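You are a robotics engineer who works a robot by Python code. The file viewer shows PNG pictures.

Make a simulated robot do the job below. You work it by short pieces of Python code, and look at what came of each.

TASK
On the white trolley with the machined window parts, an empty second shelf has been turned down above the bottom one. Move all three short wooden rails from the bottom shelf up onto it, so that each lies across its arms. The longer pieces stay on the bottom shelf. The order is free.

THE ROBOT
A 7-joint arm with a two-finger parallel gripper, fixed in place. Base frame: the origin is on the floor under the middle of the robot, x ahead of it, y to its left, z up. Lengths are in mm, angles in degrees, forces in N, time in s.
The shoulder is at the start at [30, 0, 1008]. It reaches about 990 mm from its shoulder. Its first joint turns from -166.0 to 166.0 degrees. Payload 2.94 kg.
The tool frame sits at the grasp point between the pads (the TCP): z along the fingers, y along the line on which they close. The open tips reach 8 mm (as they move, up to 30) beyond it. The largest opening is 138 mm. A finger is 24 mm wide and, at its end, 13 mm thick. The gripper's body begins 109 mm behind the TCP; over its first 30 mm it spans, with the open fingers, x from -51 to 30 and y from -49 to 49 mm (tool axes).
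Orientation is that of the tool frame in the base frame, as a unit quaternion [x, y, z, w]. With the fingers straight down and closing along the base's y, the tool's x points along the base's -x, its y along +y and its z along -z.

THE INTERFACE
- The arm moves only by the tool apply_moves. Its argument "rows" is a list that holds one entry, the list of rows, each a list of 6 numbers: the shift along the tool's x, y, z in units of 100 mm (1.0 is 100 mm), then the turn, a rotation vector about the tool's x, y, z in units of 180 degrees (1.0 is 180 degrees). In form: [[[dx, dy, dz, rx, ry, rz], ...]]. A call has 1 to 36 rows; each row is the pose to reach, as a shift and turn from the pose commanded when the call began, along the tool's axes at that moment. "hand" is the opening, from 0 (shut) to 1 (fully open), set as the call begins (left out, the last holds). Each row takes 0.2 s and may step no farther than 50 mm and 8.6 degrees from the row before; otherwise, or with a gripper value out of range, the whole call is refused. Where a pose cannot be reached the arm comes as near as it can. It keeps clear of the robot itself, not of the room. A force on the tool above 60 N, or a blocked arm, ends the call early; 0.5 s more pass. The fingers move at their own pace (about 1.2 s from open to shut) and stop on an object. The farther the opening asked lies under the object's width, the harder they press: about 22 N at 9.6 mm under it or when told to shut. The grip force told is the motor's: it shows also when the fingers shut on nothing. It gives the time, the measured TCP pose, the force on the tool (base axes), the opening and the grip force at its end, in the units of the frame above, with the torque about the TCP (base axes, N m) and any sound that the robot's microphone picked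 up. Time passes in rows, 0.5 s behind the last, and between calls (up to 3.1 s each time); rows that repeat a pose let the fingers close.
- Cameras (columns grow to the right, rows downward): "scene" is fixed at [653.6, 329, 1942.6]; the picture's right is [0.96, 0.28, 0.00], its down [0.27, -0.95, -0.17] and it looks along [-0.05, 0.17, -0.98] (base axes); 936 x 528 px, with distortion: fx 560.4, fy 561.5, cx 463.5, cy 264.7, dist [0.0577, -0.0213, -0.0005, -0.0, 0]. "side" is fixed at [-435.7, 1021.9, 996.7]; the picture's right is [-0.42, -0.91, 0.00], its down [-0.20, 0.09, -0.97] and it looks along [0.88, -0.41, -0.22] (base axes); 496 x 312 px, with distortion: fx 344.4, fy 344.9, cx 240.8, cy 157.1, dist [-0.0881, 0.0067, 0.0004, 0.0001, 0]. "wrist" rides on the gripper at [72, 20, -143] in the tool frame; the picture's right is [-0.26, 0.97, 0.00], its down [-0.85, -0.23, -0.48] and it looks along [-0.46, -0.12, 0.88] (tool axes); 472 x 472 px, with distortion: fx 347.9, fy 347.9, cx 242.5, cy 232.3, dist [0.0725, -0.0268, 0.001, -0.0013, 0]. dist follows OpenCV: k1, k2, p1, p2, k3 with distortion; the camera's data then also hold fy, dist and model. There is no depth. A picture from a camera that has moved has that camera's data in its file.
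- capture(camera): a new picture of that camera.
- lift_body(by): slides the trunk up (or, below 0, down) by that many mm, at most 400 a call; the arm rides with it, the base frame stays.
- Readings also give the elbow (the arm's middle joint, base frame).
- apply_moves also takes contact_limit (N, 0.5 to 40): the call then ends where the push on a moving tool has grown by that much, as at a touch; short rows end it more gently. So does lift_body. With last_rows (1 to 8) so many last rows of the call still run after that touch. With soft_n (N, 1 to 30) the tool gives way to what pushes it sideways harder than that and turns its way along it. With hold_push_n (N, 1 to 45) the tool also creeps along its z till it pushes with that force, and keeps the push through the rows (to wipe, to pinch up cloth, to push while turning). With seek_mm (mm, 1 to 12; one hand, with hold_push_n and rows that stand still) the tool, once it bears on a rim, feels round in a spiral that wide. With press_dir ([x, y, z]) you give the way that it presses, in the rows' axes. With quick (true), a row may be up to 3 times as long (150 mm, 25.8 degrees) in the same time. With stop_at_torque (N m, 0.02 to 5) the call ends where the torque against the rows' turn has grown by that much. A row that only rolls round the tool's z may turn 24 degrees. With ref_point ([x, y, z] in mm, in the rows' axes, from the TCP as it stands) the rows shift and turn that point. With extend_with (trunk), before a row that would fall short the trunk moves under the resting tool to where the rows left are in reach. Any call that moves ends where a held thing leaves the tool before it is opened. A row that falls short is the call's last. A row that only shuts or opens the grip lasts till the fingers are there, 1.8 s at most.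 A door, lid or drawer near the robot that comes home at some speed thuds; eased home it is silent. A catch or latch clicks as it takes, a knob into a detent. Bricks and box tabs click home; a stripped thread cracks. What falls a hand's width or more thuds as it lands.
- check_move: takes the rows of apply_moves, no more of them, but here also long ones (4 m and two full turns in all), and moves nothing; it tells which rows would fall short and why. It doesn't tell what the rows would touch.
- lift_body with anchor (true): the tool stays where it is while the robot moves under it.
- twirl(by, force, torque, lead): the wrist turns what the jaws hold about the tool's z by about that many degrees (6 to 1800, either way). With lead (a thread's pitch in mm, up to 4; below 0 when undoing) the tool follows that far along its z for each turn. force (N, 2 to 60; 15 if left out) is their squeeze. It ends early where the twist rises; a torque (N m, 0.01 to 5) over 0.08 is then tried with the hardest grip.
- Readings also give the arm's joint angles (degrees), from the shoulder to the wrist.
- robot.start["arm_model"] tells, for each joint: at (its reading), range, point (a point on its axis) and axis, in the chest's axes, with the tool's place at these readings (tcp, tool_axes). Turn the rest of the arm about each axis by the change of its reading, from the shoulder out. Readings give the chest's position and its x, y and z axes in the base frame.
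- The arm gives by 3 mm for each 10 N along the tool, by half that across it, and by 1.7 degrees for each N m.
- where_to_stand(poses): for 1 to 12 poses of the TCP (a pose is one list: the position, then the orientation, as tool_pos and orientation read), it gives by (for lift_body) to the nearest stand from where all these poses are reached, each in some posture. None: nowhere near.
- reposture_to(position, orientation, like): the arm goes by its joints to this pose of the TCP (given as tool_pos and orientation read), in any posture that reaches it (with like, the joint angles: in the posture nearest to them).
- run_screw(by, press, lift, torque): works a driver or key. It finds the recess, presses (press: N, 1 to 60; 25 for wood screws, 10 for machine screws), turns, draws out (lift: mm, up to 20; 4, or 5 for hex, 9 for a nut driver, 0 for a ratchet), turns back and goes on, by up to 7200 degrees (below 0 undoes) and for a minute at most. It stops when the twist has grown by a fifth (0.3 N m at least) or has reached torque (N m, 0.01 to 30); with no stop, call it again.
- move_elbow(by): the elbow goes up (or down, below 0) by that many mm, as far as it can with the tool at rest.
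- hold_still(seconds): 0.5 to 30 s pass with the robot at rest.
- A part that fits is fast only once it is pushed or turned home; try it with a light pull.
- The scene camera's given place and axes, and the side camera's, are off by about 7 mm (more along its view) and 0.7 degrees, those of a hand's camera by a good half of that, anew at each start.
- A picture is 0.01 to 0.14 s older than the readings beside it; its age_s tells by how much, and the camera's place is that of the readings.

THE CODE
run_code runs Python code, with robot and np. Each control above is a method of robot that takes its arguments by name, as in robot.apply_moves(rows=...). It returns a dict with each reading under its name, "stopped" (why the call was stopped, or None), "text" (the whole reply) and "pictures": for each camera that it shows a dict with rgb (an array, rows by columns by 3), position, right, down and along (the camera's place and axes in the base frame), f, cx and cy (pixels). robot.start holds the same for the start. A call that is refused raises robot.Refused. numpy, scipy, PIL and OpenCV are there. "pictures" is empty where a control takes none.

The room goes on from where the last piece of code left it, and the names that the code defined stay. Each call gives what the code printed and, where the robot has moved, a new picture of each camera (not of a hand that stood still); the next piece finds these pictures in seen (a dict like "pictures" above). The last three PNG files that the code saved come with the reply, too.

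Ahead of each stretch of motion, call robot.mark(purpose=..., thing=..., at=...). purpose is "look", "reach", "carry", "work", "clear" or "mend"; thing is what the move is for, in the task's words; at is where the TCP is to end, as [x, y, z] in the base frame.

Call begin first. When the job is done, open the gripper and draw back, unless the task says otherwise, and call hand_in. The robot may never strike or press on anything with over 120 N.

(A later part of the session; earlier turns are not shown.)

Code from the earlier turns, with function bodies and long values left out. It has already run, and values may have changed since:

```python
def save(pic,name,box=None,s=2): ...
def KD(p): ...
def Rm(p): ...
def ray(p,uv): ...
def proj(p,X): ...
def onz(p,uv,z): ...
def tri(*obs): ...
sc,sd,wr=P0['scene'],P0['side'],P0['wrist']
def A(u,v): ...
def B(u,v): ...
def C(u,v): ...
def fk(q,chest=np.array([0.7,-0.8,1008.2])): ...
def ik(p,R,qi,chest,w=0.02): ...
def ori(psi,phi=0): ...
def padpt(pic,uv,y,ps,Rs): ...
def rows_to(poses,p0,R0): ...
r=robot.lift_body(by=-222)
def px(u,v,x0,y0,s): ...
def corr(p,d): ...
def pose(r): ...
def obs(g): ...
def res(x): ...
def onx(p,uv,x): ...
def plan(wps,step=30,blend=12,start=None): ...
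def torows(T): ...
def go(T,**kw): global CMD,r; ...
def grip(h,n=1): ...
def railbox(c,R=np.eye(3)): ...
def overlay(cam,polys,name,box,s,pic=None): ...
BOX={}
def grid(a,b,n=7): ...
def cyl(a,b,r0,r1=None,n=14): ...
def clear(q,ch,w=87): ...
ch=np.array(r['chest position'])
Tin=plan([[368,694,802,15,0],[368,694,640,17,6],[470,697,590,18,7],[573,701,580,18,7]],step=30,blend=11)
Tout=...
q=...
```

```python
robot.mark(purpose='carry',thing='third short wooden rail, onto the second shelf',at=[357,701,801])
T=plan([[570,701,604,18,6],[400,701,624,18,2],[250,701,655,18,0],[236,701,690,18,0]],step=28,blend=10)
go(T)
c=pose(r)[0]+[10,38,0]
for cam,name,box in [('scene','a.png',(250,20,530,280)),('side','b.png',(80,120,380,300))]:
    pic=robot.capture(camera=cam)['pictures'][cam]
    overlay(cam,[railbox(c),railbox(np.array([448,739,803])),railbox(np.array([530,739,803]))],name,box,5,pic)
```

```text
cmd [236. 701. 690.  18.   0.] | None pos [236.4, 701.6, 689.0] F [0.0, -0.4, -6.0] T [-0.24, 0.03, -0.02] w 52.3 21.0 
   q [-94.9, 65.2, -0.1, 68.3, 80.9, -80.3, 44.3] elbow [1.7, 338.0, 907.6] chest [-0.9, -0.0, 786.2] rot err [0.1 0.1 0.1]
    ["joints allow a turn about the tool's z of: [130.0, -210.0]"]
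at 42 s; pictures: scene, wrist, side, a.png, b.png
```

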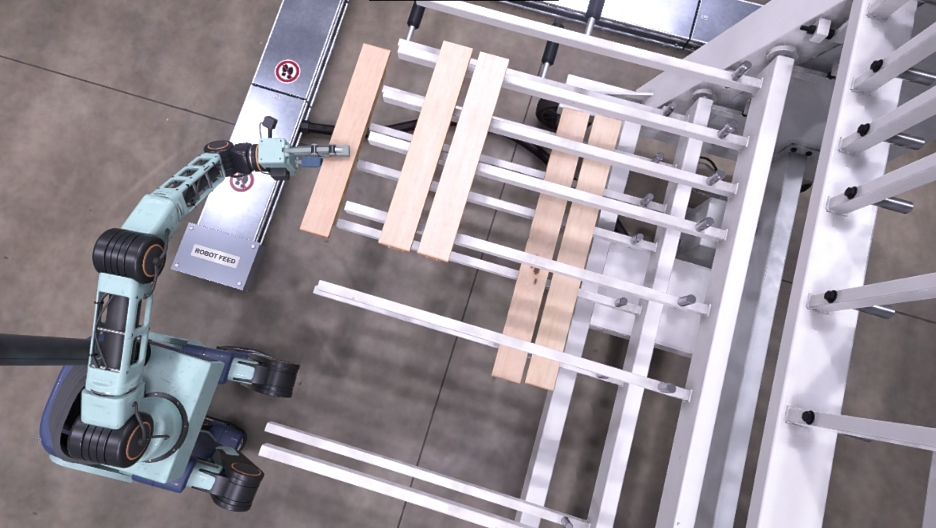

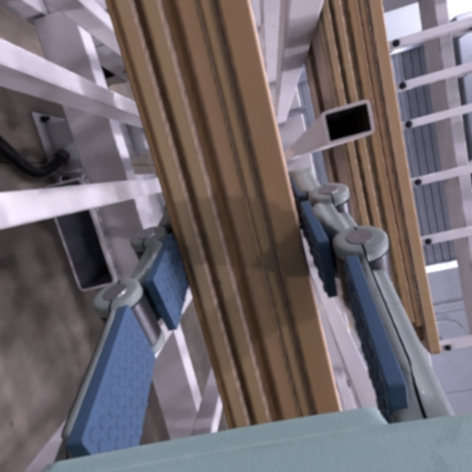

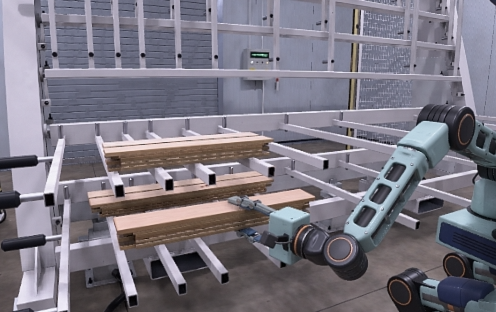

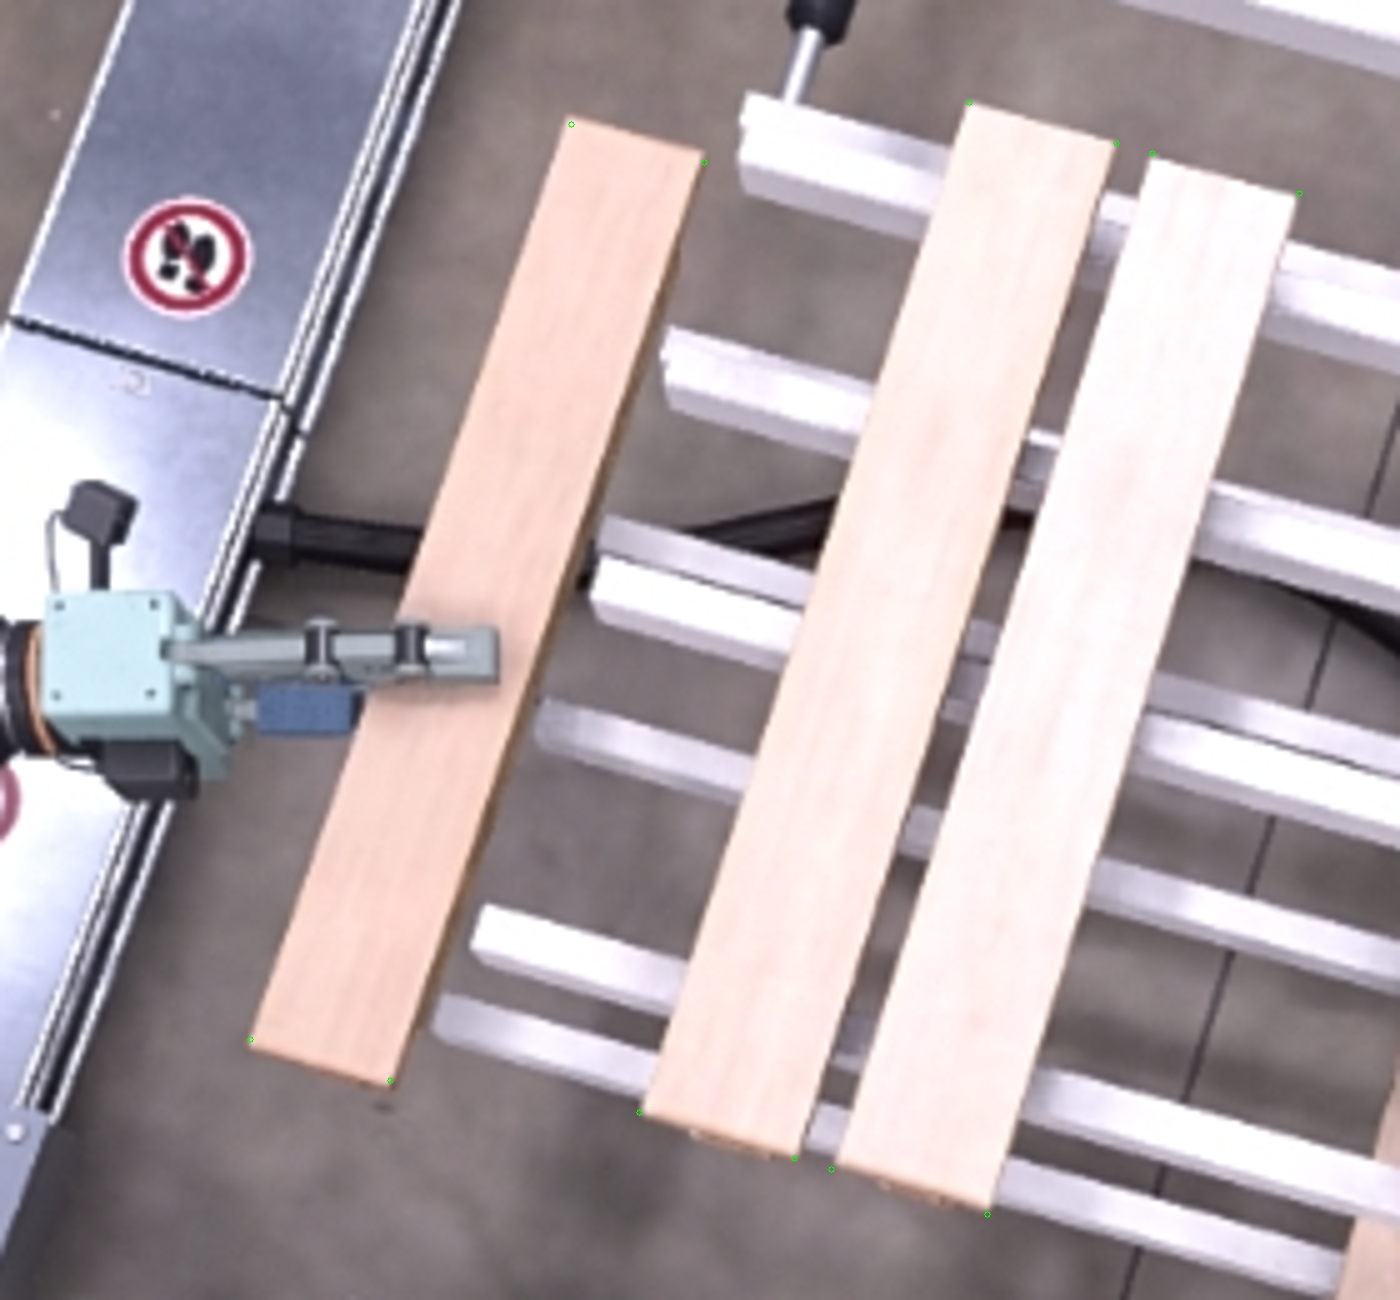

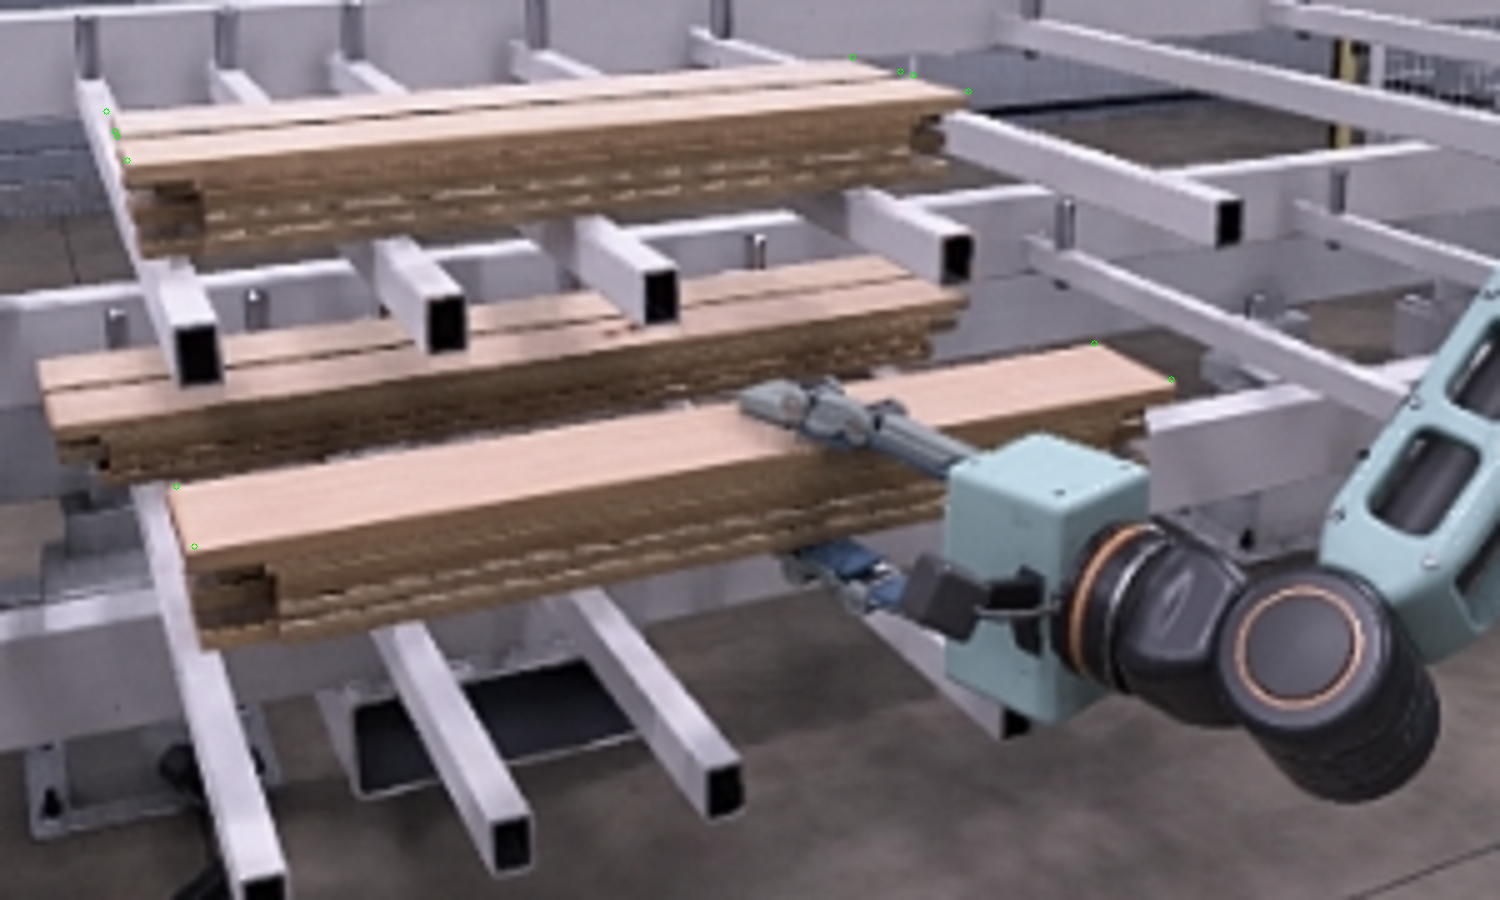

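```python
T=plan([[236,701,834,18,0],[354,701,826,18,0],[356,701,802.5,18,0]],step=26,blend=10)
T=np.vstack([T,[356,701,801,18,0]])
go(T);
```

```text
cmd [356. 701. 801.  18.   0.] | None pos [356.5, 701.4, 804.6] F [0.2, -0.7, -0.8] T [-0.41, 0.11, -0.02] w 52.3 21.5 
   q [-85.9, 53.8, -3.9, 70.0, 78.3, -68.1, 36.6] elbow [54.4, 310.0, 968.0] chest [0.2, 0.8, 784.8] rot err [-0.1 -0.   0.1]
    ["joints allow a turn about the tool's z of: [140.0, -210.0]"]
at 45 s; pictures: scene, wrist, side
```

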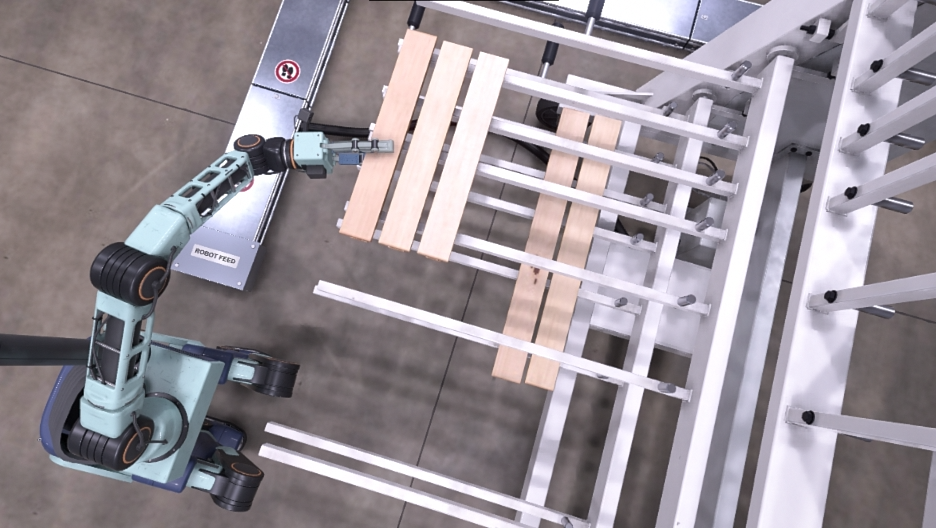

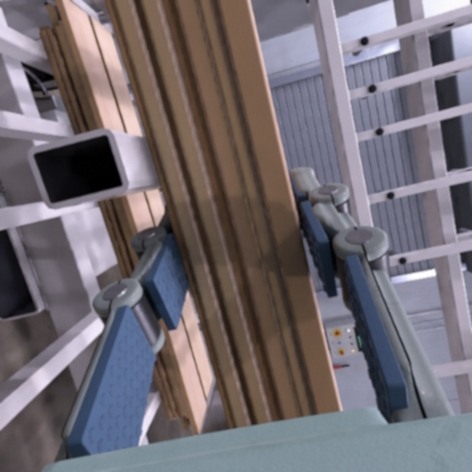

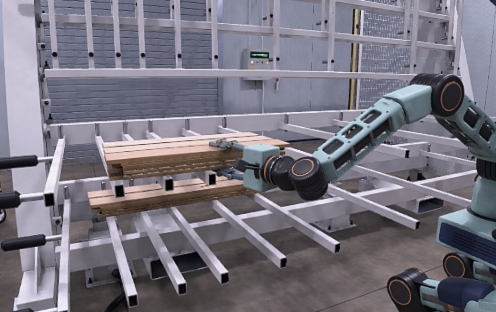

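```python
robot.mark(purpose='clear',thing='third short wooden rail',at=[190,660,803])
grip(0.63)
assert r['gripper_width']>80
go(plan([[190,660,803,18,0]],step=32),hand=1.0)
for cam,name,box in [('scene','a.png',(300,10,660,410)),('side','b.png',(60,110,360,290))]:
    pic=robot.capture(camera=cam)['pictures'][cam]
    overlay(cam,[railbox(np.array([x,739,803])) for x in (366,448,530)],name,box,3 if cam=='scene' else 5,pic)
    if cam=='scene': save(np.clip(np.abs(pic['rgb'].astype(int)-sc['rgb'])*2,0,255).astype(np.uint8),'c.png',None,1.5)
```

```text
cmd [356. 701. 801.  18.   0.] | None pos [359.4, 701.3, 802.0] F [-0.2, 0.2, -0.5] T [-0.03, -0.01, -0.01] w 86.6 0.0 
   q [-85.8, 53.9, -3.8, 70.1, 78.3, -68.1, 36.7] elbow [54.4, 310.0, 968.0] chest [0.2, 0.7, 784.7] rot err [-0.1  0.3  0.1]
    ['mean force: [-0.02, -0.03, -0.33]', "joints allow a turn about the tool's z of: [140.0, -210.0]"]
cmd [190. 660. 803.  18.   0.] | None pos [190.2, 659.9, 802.4] F [-0.5, 1.8, -0.4] T [0.0, -0.03, 0.0] w 137.9 0.1 
   q [-98.3, 48.3, 2.1, 81.2, 83.6, -84.3, 39.6] elbow [-14.3, 289.2, 1000.2] chest [0.2, 0.7, 784.7] rot err [-0.1  0.2  0.2]
    ["joints allow a turn about the tool's z of: [130.0, -210.0]"]
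at 49 s; pictures: scene, wrist, side, a.png, c.png, b.png
```

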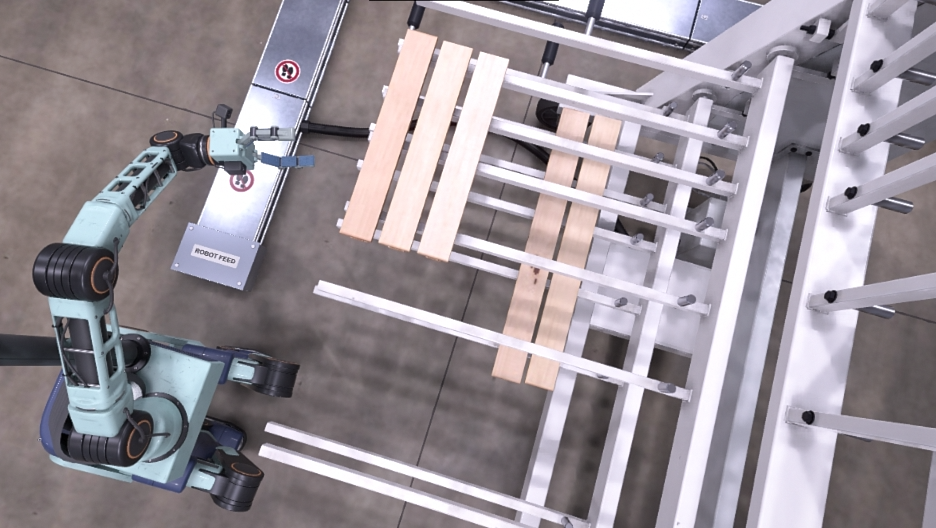

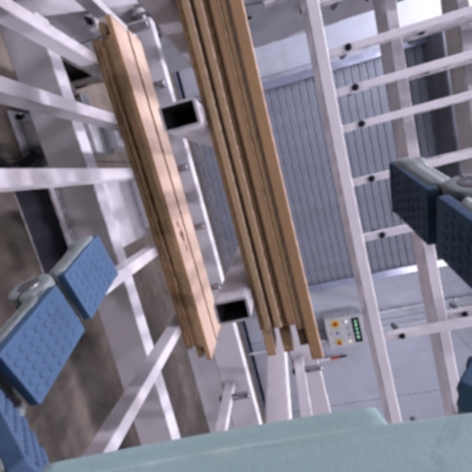

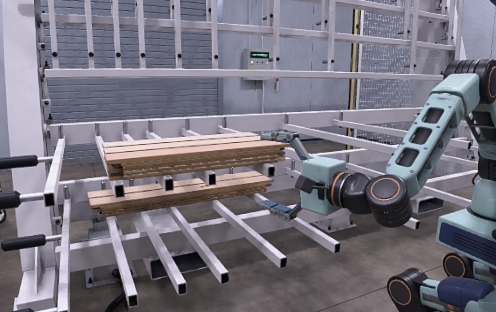

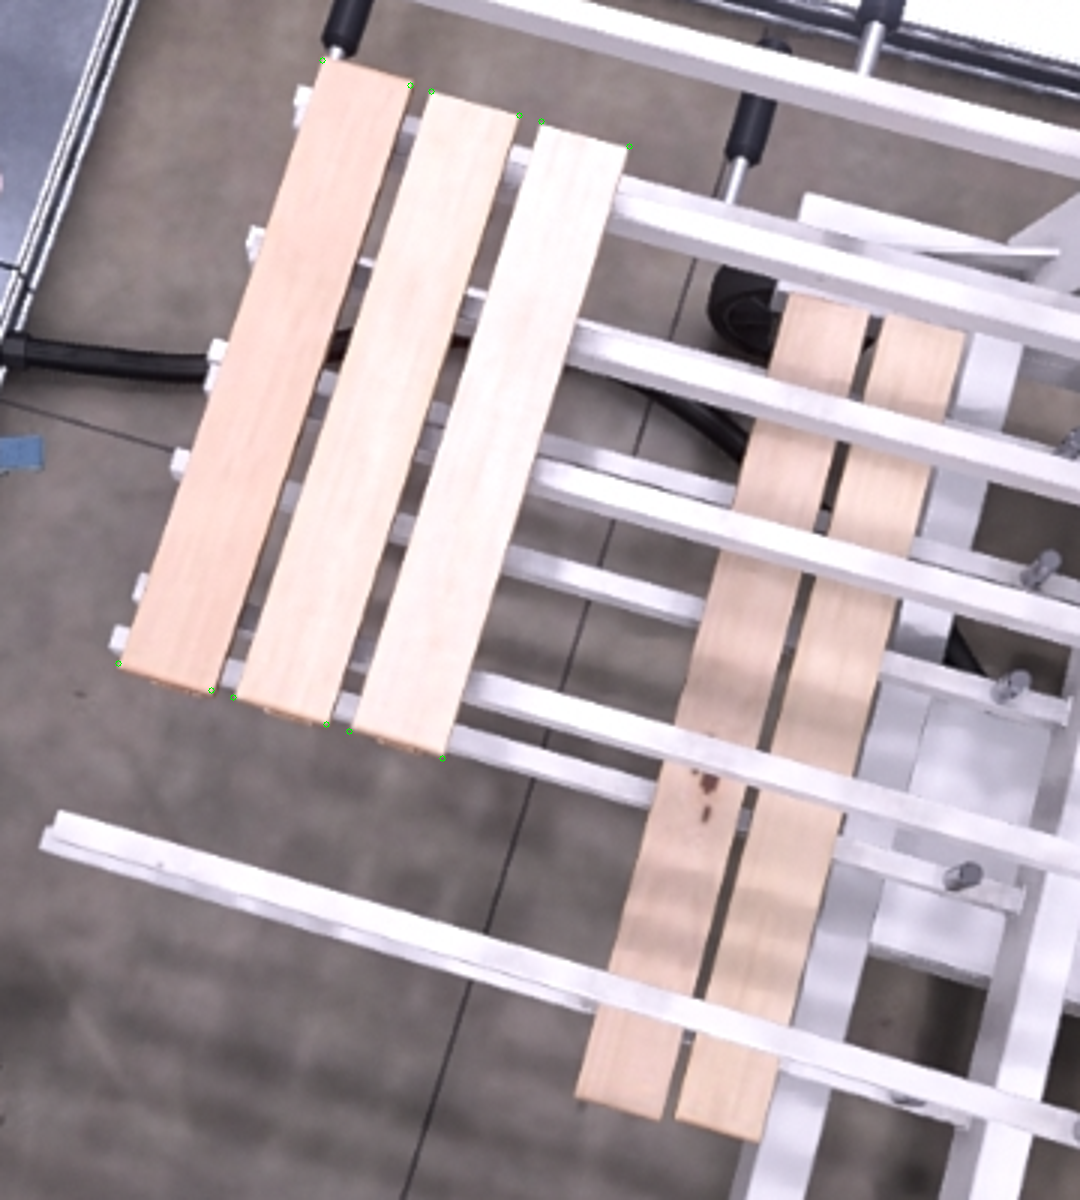

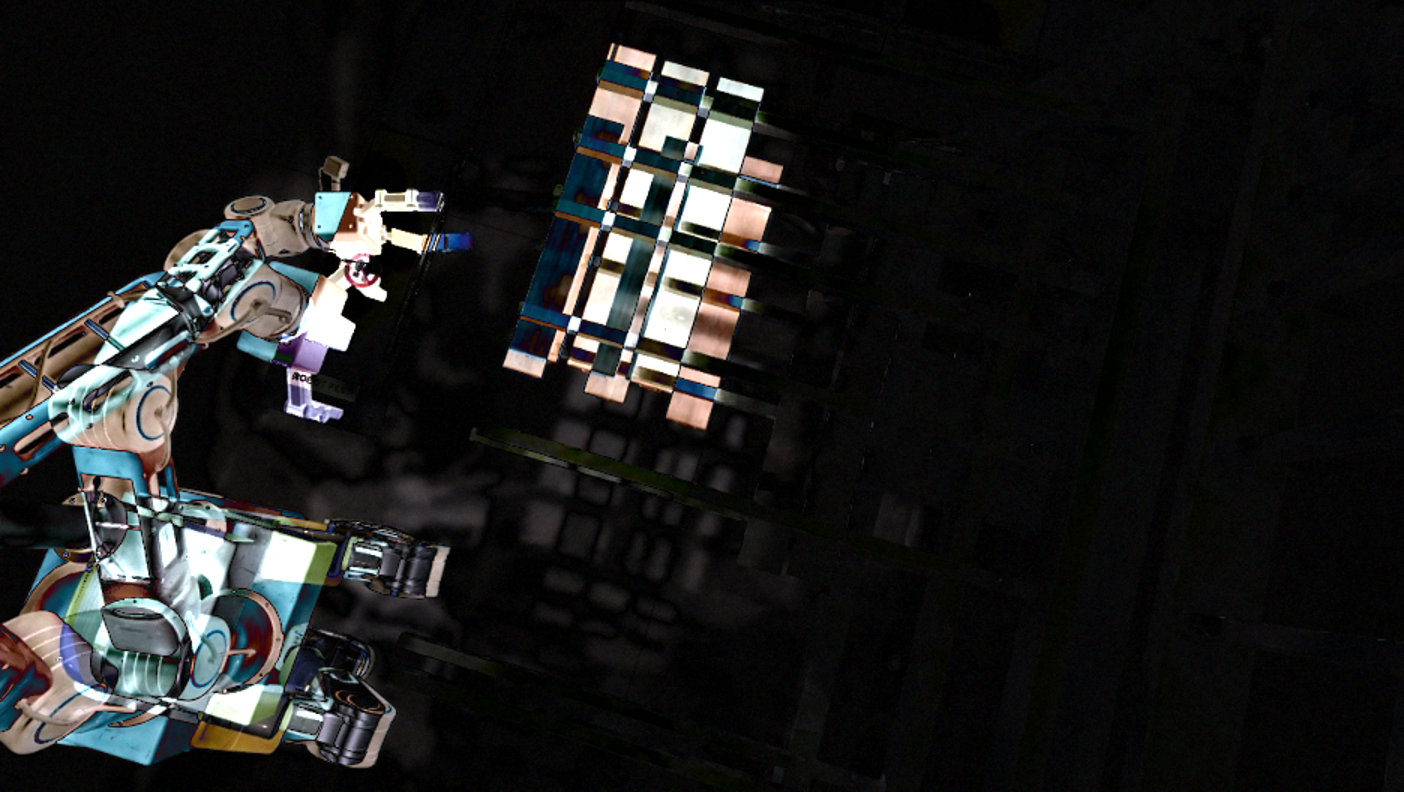

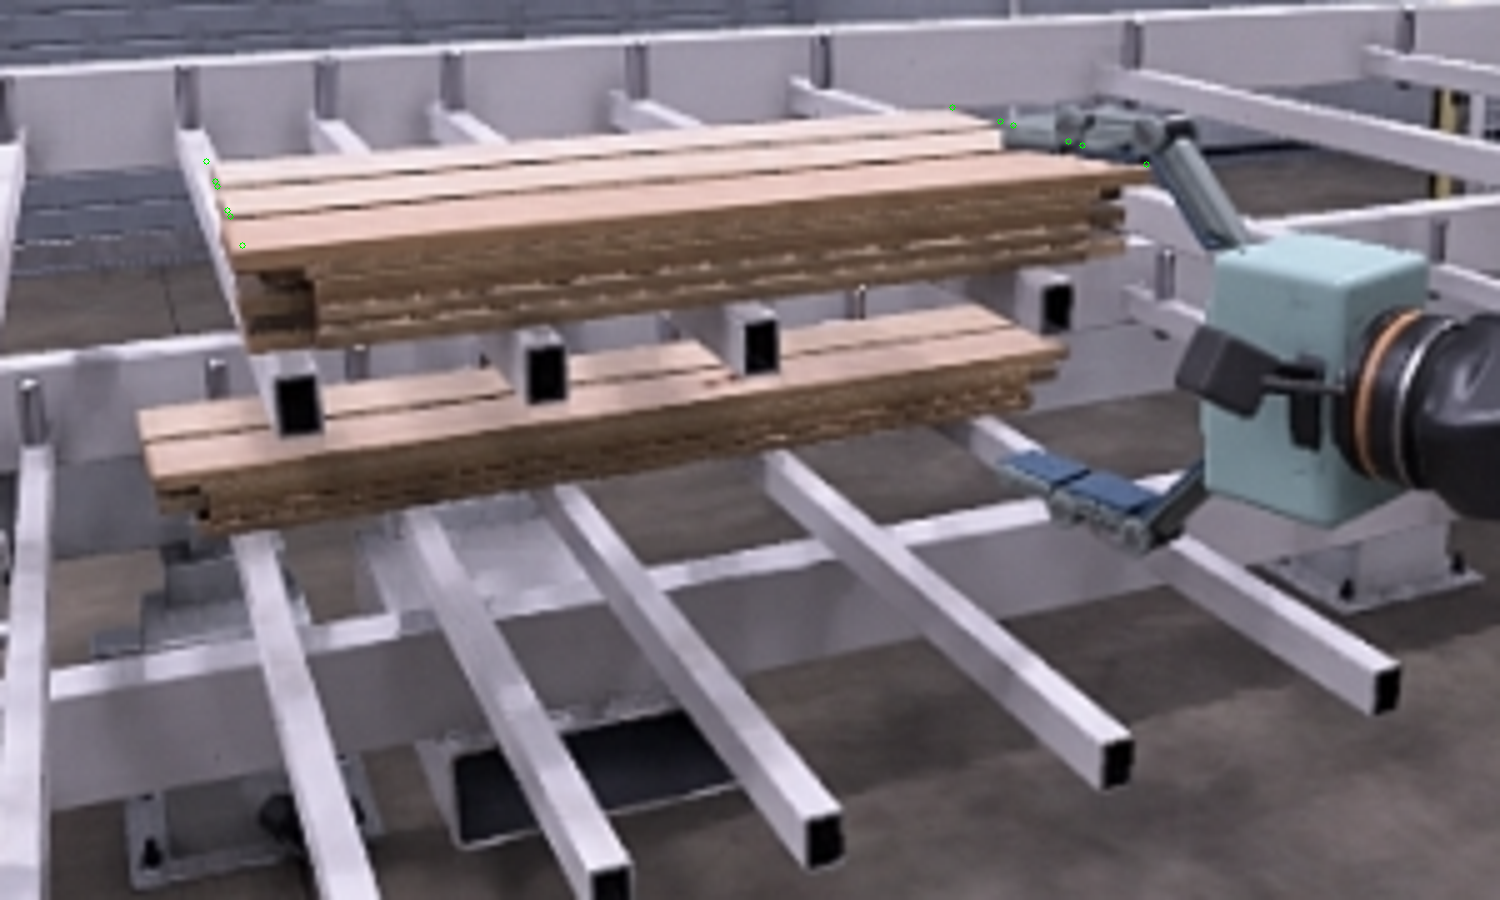

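Request:
hand_in()

```text
Handed in.
```

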